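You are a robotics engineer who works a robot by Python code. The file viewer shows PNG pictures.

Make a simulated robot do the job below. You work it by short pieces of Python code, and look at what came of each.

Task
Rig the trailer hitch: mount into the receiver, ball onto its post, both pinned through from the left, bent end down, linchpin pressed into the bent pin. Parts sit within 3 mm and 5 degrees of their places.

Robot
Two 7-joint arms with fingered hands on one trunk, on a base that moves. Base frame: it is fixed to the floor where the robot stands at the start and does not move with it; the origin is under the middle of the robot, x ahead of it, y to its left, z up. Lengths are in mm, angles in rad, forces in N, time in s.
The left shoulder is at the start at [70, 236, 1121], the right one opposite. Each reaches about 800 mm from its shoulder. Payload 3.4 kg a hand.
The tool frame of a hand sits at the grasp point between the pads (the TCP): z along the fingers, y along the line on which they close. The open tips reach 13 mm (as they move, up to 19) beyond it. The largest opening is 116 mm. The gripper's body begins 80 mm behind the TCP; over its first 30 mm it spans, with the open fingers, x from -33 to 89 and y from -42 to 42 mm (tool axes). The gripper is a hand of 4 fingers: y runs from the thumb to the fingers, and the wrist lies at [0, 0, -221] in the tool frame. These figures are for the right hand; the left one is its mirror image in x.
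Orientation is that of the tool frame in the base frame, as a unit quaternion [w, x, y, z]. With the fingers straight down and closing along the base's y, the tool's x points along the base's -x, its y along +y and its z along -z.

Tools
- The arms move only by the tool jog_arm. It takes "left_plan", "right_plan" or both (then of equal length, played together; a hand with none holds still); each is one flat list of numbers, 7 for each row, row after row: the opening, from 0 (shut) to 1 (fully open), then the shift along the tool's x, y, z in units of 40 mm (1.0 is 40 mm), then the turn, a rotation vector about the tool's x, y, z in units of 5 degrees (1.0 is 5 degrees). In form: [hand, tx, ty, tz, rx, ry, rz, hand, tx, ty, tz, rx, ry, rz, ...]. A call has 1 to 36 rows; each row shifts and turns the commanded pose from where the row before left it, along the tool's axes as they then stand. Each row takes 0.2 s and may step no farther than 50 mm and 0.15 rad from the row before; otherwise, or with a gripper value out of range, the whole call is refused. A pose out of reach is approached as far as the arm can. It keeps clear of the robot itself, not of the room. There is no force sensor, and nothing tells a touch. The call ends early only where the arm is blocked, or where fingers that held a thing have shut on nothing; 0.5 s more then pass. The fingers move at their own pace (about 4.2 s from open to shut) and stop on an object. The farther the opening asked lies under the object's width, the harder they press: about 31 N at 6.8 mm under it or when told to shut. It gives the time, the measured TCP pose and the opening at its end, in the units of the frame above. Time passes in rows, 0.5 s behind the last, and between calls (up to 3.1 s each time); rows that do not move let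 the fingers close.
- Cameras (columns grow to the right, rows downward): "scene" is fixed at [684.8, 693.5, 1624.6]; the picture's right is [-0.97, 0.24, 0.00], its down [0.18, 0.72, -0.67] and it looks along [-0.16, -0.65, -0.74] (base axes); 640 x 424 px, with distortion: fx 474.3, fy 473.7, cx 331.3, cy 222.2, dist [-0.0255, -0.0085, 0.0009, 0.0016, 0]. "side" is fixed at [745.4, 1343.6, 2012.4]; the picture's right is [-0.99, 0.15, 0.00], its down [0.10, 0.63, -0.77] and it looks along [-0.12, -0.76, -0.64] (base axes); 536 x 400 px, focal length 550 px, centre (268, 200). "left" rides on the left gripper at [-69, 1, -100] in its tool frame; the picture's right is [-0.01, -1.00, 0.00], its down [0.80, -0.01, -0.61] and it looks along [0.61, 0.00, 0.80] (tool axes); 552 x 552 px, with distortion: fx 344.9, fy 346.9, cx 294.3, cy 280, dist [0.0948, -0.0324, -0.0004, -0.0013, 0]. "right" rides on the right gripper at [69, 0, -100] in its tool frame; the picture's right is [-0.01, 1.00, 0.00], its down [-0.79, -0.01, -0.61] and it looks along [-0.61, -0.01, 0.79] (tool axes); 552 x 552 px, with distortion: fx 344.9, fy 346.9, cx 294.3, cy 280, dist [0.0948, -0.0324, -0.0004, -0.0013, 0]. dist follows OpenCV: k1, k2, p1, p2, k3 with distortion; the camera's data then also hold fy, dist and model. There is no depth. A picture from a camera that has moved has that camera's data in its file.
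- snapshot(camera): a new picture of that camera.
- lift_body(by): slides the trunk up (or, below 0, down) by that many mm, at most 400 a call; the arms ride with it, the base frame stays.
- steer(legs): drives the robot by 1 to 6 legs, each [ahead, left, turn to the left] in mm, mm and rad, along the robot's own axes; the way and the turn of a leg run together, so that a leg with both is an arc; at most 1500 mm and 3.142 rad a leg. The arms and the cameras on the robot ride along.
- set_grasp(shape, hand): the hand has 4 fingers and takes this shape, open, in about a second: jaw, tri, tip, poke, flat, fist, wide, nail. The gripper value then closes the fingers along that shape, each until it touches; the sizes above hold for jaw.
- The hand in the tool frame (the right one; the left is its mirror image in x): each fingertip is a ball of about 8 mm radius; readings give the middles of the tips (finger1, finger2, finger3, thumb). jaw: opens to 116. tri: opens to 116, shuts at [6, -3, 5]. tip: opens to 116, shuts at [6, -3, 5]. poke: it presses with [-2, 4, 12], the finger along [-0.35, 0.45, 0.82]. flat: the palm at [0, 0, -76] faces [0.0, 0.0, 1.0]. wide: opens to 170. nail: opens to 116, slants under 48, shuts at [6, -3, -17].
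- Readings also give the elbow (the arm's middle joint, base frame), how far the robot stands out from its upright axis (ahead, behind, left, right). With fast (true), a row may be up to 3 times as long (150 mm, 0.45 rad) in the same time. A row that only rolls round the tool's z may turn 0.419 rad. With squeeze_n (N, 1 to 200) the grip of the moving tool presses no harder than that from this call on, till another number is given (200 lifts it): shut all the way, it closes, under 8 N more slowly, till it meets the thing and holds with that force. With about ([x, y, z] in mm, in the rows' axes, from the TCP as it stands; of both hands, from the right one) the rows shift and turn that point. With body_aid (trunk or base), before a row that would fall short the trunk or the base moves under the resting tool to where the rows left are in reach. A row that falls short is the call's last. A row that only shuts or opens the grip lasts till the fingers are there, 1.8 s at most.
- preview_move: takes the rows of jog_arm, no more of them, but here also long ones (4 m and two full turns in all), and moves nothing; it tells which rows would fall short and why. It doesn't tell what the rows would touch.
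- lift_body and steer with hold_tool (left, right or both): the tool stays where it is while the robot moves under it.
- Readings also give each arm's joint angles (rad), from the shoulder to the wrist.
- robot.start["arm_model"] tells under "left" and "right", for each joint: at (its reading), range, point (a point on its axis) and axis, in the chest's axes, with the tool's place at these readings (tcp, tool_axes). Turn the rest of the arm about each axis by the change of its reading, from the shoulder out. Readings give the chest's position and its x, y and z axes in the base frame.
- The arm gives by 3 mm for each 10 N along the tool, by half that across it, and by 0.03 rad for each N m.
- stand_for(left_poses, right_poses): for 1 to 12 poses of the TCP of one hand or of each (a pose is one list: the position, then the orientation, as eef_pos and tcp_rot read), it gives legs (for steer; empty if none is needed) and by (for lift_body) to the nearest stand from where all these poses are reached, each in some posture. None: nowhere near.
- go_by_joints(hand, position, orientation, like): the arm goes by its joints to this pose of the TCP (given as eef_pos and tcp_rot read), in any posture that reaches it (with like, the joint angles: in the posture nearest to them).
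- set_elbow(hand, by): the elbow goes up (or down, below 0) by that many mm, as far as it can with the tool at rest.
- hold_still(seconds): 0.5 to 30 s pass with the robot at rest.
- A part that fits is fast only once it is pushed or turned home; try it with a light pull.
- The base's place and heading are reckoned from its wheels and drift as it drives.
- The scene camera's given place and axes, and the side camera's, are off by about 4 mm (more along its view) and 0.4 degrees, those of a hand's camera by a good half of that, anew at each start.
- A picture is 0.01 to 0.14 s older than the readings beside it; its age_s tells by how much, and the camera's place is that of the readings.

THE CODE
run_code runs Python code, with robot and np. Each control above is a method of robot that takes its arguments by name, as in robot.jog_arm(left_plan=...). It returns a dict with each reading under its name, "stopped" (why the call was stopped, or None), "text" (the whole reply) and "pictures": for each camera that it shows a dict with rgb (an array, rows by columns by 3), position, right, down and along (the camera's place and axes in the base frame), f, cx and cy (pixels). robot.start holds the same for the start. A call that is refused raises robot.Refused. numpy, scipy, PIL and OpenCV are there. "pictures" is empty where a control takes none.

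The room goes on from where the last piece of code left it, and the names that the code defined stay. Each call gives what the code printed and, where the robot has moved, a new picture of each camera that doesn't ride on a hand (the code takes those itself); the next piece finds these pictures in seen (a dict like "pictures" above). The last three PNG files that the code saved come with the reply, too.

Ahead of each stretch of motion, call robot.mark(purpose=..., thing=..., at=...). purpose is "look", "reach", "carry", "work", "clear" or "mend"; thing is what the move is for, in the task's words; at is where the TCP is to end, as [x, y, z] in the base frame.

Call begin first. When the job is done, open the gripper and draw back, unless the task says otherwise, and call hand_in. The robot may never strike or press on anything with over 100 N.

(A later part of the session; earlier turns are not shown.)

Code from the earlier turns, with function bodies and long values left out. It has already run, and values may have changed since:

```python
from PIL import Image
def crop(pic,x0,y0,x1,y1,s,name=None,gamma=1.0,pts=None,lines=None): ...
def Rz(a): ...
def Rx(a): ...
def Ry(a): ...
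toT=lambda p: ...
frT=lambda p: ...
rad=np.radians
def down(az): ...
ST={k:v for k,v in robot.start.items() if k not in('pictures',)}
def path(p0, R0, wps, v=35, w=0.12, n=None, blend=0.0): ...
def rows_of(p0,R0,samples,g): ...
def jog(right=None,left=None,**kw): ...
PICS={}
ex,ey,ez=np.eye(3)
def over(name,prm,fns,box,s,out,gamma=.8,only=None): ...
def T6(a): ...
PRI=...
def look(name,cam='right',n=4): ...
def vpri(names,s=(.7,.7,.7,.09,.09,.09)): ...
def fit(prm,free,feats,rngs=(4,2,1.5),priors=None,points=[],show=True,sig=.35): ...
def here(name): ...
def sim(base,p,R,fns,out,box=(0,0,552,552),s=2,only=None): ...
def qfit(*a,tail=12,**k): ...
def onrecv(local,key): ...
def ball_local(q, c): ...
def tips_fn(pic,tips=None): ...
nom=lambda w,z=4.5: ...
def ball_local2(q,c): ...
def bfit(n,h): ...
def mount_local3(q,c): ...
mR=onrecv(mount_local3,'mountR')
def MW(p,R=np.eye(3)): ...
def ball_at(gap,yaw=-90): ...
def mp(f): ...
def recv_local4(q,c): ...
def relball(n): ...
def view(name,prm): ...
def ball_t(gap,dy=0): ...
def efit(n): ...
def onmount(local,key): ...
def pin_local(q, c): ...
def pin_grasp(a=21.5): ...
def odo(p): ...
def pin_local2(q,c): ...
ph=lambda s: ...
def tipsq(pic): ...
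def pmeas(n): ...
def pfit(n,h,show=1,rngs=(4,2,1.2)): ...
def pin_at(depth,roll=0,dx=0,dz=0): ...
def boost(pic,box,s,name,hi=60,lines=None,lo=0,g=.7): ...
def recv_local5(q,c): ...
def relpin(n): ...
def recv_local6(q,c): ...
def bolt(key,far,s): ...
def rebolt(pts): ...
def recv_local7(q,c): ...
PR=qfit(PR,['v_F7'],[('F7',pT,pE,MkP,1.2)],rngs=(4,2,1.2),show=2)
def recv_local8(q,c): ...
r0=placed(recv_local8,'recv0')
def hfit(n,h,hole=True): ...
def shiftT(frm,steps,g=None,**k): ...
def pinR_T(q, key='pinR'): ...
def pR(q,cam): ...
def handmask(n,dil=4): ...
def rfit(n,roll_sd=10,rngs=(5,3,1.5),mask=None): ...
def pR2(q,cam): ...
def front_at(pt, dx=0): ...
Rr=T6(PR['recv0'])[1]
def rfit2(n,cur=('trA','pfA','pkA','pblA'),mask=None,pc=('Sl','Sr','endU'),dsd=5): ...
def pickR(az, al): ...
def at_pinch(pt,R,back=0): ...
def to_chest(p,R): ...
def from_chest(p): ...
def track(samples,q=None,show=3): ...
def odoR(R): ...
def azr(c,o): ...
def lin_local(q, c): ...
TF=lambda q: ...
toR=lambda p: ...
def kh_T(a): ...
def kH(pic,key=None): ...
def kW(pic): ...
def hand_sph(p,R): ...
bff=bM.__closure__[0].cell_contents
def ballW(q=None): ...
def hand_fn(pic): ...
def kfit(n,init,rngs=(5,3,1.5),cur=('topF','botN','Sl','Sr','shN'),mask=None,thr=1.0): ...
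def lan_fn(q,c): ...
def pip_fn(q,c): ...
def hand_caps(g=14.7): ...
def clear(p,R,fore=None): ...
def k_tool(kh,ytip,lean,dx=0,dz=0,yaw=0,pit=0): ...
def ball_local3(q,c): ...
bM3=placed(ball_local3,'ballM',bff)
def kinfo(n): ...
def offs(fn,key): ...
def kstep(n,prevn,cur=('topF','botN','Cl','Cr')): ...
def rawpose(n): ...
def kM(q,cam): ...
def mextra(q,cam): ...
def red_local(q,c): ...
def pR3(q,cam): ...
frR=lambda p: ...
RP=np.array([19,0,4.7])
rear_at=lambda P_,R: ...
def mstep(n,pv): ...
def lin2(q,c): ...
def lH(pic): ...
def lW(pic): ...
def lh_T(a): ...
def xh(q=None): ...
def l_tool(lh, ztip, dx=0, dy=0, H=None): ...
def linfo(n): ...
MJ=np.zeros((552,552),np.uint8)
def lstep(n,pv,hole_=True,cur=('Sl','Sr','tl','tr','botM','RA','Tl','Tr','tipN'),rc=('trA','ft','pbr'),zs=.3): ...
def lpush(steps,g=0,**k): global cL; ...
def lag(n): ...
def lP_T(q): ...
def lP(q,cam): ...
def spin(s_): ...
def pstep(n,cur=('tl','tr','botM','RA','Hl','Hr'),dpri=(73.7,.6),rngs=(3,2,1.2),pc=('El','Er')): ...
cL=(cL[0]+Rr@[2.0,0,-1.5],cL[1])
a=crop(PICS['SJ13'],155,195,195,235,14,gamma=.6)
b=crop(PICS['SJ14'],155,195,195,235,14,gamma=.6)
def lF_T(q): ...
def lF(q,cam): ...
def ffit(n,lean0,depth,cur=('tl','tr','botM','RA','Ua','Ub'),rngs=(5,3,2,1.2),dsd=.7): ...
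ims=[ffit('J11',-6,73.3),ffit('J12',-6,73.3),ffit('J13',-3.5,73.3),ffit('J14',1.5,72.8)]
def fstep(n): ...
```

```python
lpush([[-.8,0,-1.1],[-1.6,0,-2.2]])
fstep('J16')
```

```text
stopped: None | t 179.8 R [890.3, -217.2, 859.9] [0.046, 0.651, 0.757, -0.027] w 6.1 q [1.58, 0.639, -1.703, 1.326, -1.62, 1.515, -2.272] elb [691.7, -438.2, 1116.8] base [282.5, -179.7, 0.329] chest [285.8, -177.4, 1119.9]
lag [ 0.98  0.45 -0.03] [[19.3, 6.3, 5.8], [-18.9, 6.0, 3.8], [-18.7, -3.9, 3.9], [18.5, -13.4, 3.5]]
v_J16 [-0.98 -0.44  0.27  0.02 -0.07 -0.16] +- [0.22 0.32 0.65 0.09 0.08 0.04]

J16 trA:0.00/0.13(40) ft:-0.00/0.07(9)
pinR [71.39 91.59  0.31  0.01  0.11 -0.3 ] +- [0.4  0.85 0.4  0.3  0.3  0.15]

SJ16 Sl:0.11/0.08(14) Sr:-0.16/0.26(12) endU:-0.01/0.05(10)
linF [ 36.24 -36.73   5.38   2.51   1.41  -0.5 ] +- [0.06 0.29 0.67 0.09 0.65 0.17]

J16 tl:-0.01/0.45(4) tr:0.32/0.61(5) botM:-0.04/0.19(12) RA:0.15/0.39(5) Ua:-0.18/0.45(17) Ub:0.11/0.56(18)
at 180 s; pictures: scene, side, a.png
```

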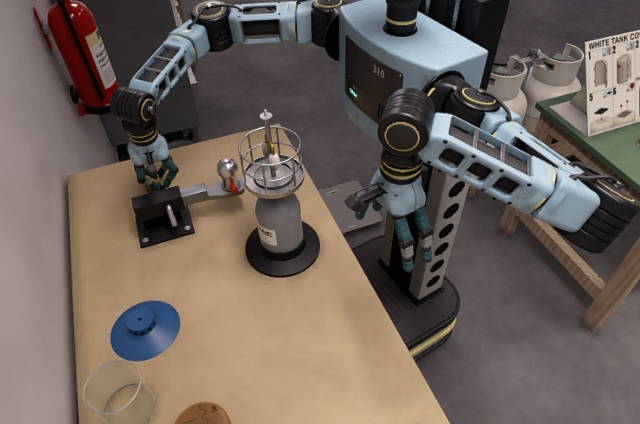

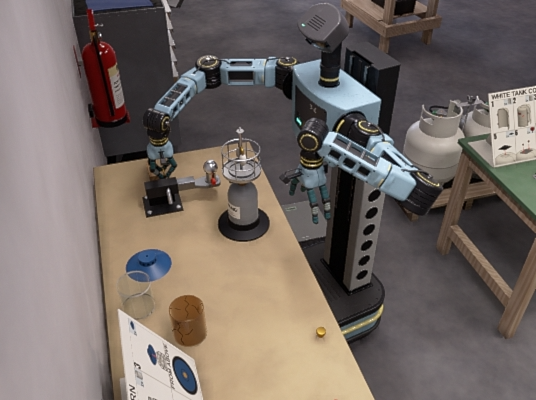

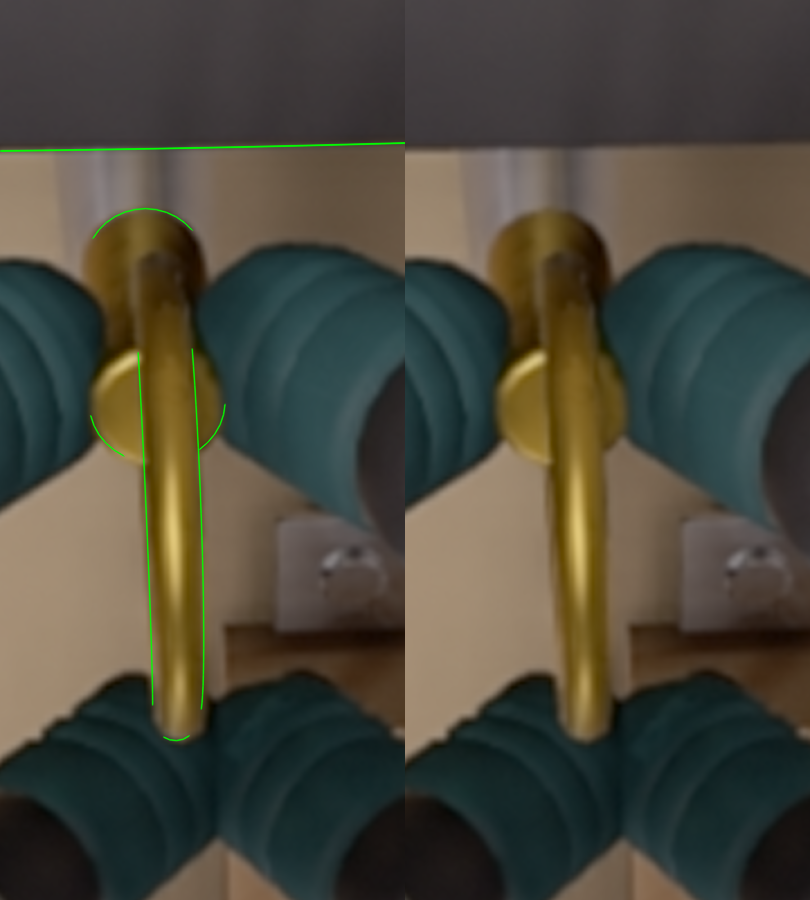

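```python
lpush([[-.35,-.55,0],[-.7,-1.1,0]])
fstep('J17')
```

```text
stopped: None | t 180.5 R [889.3, -218.9, 861.2] [0.046, 0.652, 0.756, -0.027] w 5.6 q [1.58, 0.644, -1.703, 1.333, -1.62, 1.513, -2.271] elb [694.8, -437.9, 1121.2] base [282.5, -179.7, 0.329] chest [285.8, -177.3, 1119.9]
lag [0.05 0.32 0.36] [[19.3, 6.3, 5.8], [-18.9, 6.0, 3.8], [-18.7, -3.9, 3.9], [18.5, -13.4, 3.5]]
v_J17 [-0.31  0.71 -0.11  0.02 -0.05 -0.11] +- [0.21 0.32 0.65 0.09 0.08 0.04]

J17 trA:-0.00/0.14(40) ft:0.00/0.08(9)
pinR [71.84 91.59  0.3   0.    0.39 -0.3 ] +- [0.4  0.83 0.4  0.3  0.3  0.15]

SJ17 Sl:0.04/0.07(14) Sr:-0.15/0.29(12) endU:-0.00/0.00(10)
linF [ 35.78 -35.96   7.34   3.59   2.98   2.01] +- [0.07 0.32 0.72 0.09 0.66 0.2 ]

J17 tl:0.22/0.06(2) tr:-0.76/0.35(2) botM:0.02/0.12(12) RA:-0.33/0.40(3) Ua:0.01/0.53(19) Ub:0.31/0.70(13)
at 181 s; pictures: scene, side, a.png
```

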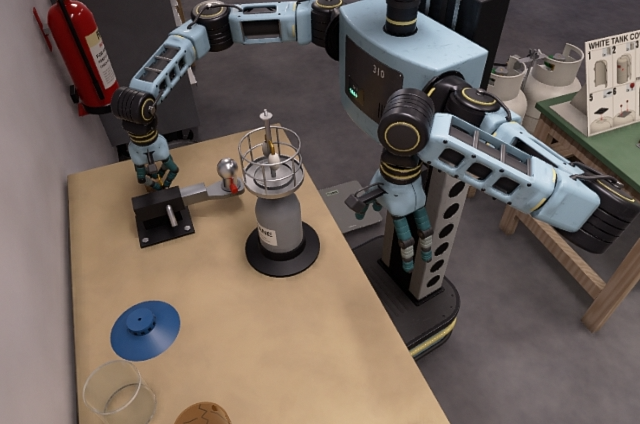

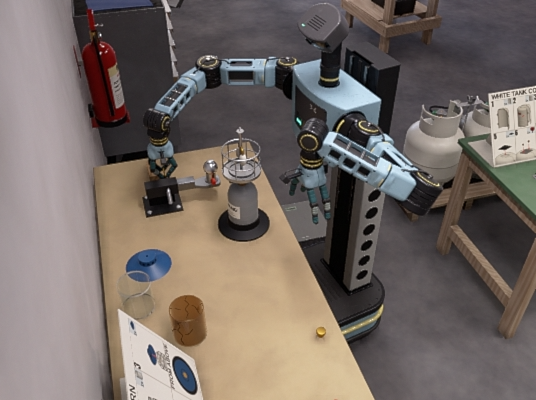

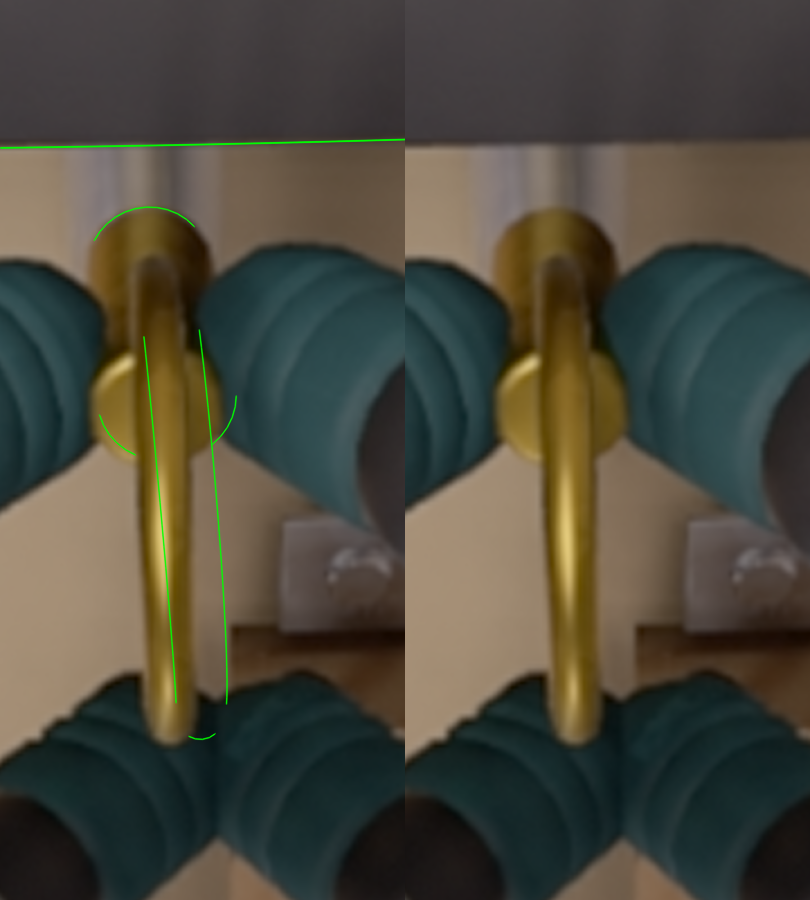

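```python
robot.mark(purpose='clear',thing='linchpin',at=odo(frT([-45,-75,935])))
jog([[0.26,0,0,0,0,0,0]])
n='J18';look(n,n=8);look('S'+n,'scene',n=8);vpri([n],s=(1,1,.7,.09,.09,.09))
PR.update(fit(PR,['v_'+n],[(n,r0,['trA','ft'],MJ,1.0)],rngs=(6,2.5,1.2),show=2))
sp=spin('S'+n);PR['pinR'][:2]=sp[:2]+[-.4,.5]
a=ffit(n,1,sp[0]-.4,cur=('tl','tr','botM','RA','Ua','Ub','Hl','Hr'));b=crop(PICS[n],250,120,340,320,4.5,gamma=.7);Image.fromarray(np.hstack([a,b])).save('a.png');print(ST['right_fingertips'])
ims=[]
for p_,az in (([-20,-70,925],80),([-45,-75,935],75)):
    ims.append(sim('J18',frT(p_),Rr@down(az),[lF,r0,kM,bM3],None,s=1,only=['sph','Kl','Kr','top','Hl','Hr','Ro','trA','tlA','ft']))
Image.fromarray(np.hstack(ims)).save('b.png')
```

```text
stopped: None | t 181.8 R [889.9, -218.3, 860.3] [0.046, 0.652, 0.756, -0.027] w 28.7 q [1.578, 0.644, -1.705, 1.333, -1.621, 1.513, -2.269] elb [694.8, -437.9, 1121.2] base [282.5, -179.7, 0.329] chest [286.2, -177.3, 1119.9]
v_J18 [-0.32  0.05  0.04  0.02 -0.06 -0.14] +- [0.22 0.32 0.65 0.09 0.08 0.04]

J18 trA:-0.00/0.12(40) ft:0.00/0.09(9)
pinR [71.24 91.54  0.31  0.01  0.25 -0.3 ] +- [0.4  0.83 0.4  0.3  0.3  0.15]

SJ18 Sl:0.08/0.08(14) Sr:-0.14/0.23(12) endU:-0.00/0.06(10)
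linF [ 36.04 -36.63   5.85   1.63   0.22  -0.31] +- [0.03 0.17 0.4  0.05 0.43 0.14]

J18 tl:-0.27/0.58(6) tr:0.27/0.14(6) botM:-0.03/0.14(12) RA:0.43/0.46(3) Ua:0.09/0.21(22) Ub:-0.18/0.34(19) Hl:-0.07/0.00(10) Hr:0.07/0.07(10)
[[19.2, 23.9, 3.6], [-19.7, 24.0, 3.7], [-19.2, -23.2, 5.1], [18.1, -22.9, 5.4]]
at 182 s; pictures: scene, side, a.png, b.png
```

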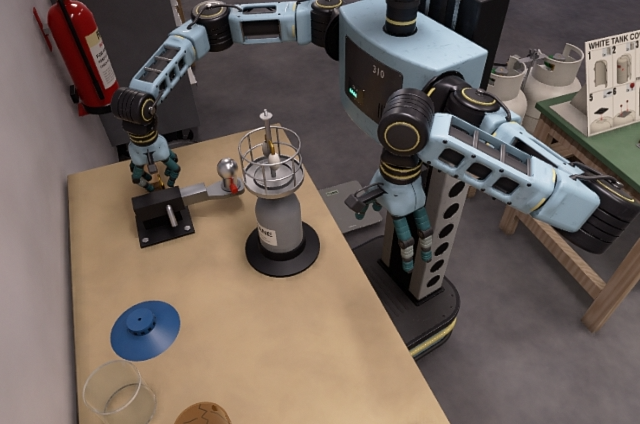

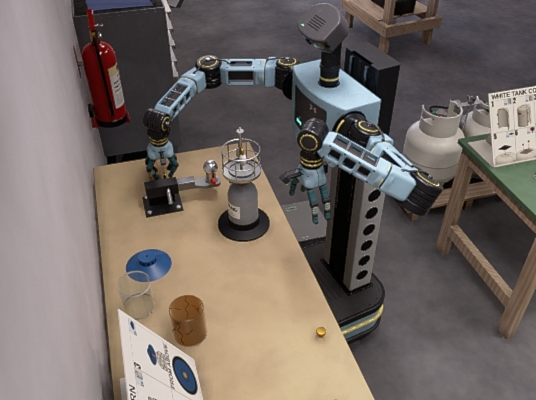

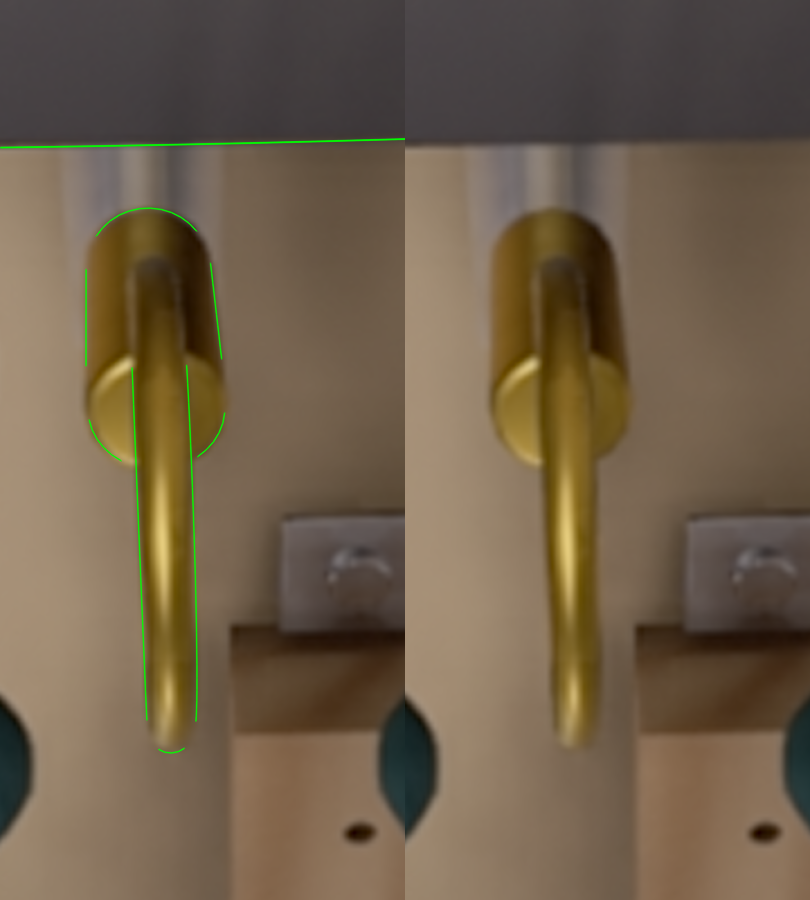

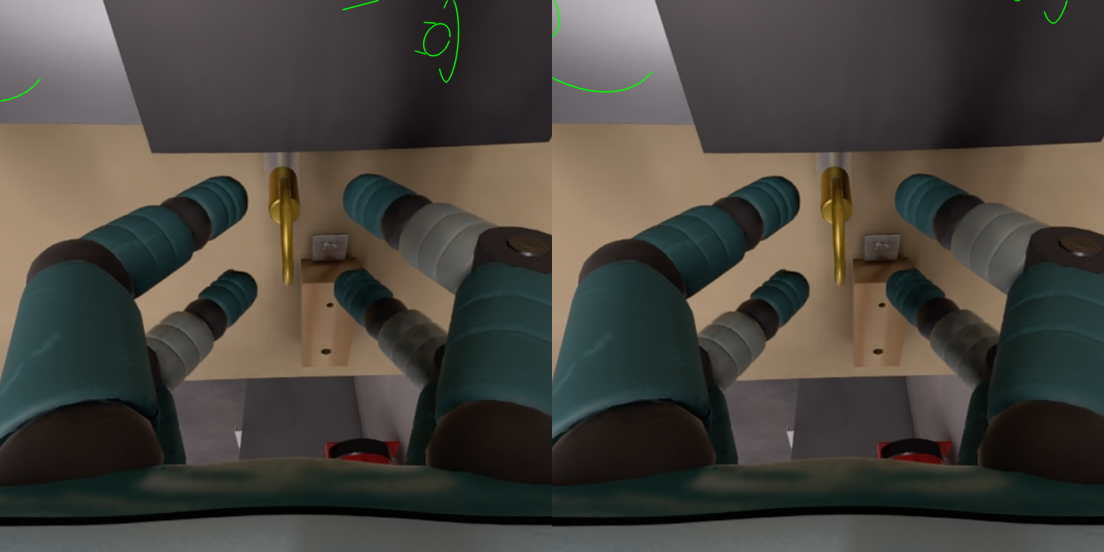

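```python
h=here('J18');fin=(frT([-70,-150,990]),Rr@down(75))
robot.mark(purpose='clear',thing='linchpin',at=odo(fin[0]))
sm=path(*h,[(h[0]+Rr@[-2,0,62],h[1]),fin],v=30,w=.1,blend=.5)
for s_ in sm: print(toT(s_[0]+s_[1]@RP))
jog(np.vstack([rows_of(*h,sm,1.0),[1,0,0,0,0,0,0]]))
look('SK','scene',n=10);look('DK','side',n=10);look('K1',n=6)
sp=spin('SK')
Q_=dict(PR);Q_['mountR']=np.array([94.5,.8,.67,-.2,-.85,.4])
Q_=fit(Q_,['mountR'],[('SK',mR,['plbl','tpbl','bol','tpr'],None,2)],rngs=(2,1.5,1),show=1);print('post',toR(bff(Q_)[0]))
Q_['redM']=np.array([18.8,0,-.3]);Q_['pinR']=sp
a=over('SK',Q_,[kM,lF,pR3,bM3],(125,145,260,255),7.5,'a.png',gamma=.7,only=['top','Kl','Kr','RA','Ro','endU','sph','Hl','Hr'])
crop(PICS['SK'],125,145,260,255,7.5,'b.png',gamma=.7)
d=np.abs(PICS['SK']['f32']-PICS['S0']['f32']).mean(2)
Image.fromarray(np.hstack([PICS['S0']['rgb'],np.repeat(np.clip(d*4,0,255).astype(np.uint8)[...,None],3,2)])).save('c.png')
```

```text
[ 39.  -36.5 863.1]
[ 38.4 -36.4 883.3]
[ 36.4 -37.6 909.1]
[ 23.6 -49.2 925.1]
[  6.2 -65.3 936.9]
[-11.2 -81.4 948.7]
[-28.6 -97.6 960.5]
[ -45.9 -113.8  972.3]
[ -59.  -126.   981.2]
[ -65.1 -131.7  985.3]
stopped: None | t 184.2 R [794.7, -329.3, 989.9] [-0.001, 0.743, 0.669, 0.0] w 116.1 q [1.813, 1.204, -1.564, 1.904, -1.408, 1.761, -1.991] elb [618.7, -572.9, 1151.0] base [282.5, -179.7, 0.329] chest [285.8, -177.7, 1119.1]
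pinR [71.28 91.69  0.31  0.    0.31 -0.3 ] +- [0.4  0.83 0.4  0.3  0.3  0.15]

SK Sl:0.07/0.08(14) Sr:-0.16/0.28(13) endU:-0.00/0.06(10)
mountR [94.4   0.47  0.67  0.7  -0.86  0.35] +- [0.43 0.44 0.2  0.44 0.15 0.22]

SK plbl:0.10/0.12(14) tpbl:-0.05/0.13(20) bol:0.09/0.09(14) tpr:0.08/0.10(20)
post [-120.10486654   -0.82042312   -4.40313079]
at 184 s; pictures: scene, side, a.png, b.png, c.png
```

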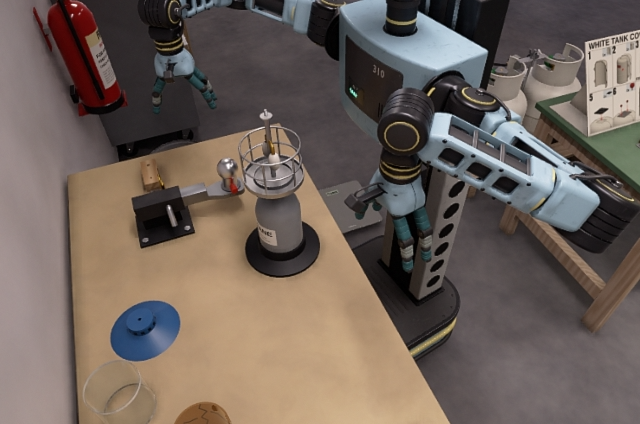

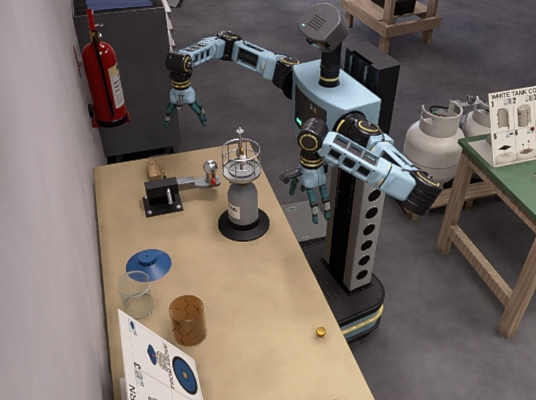

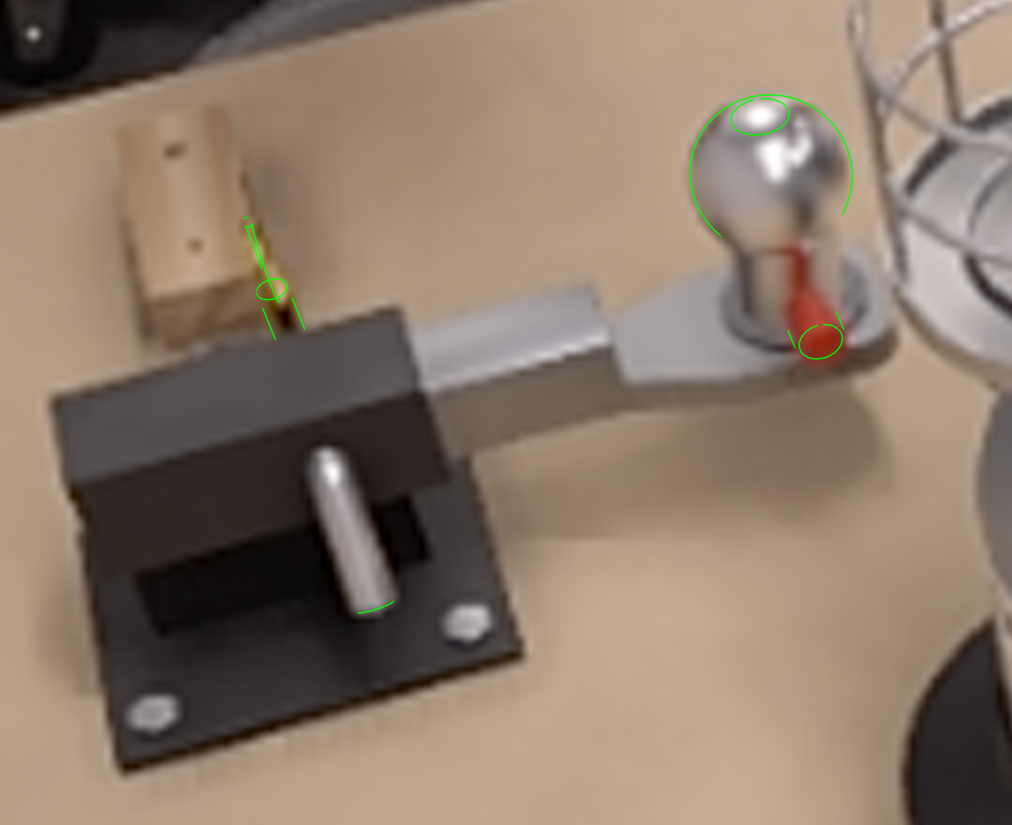

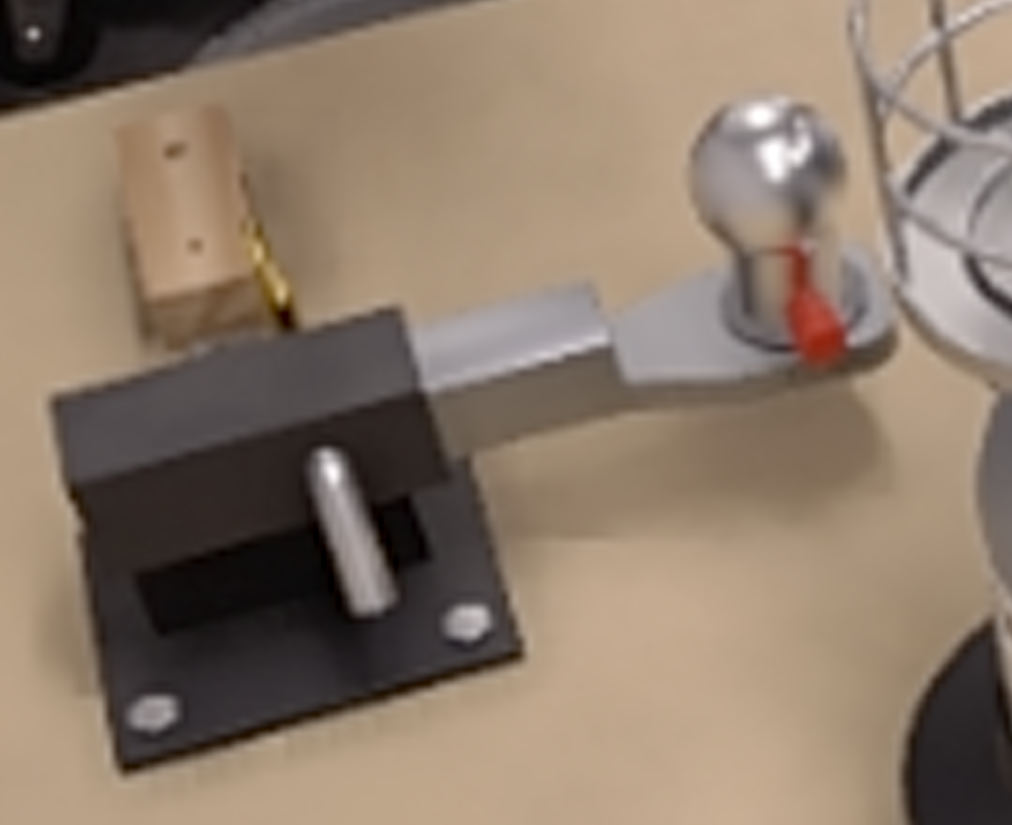

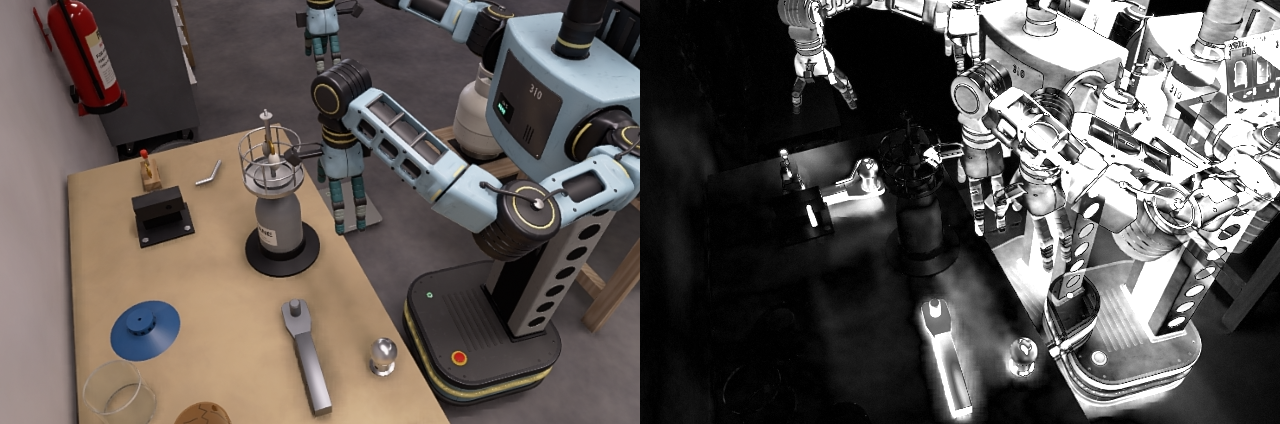

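Request:
hand_in()

```text
Handed in.
```

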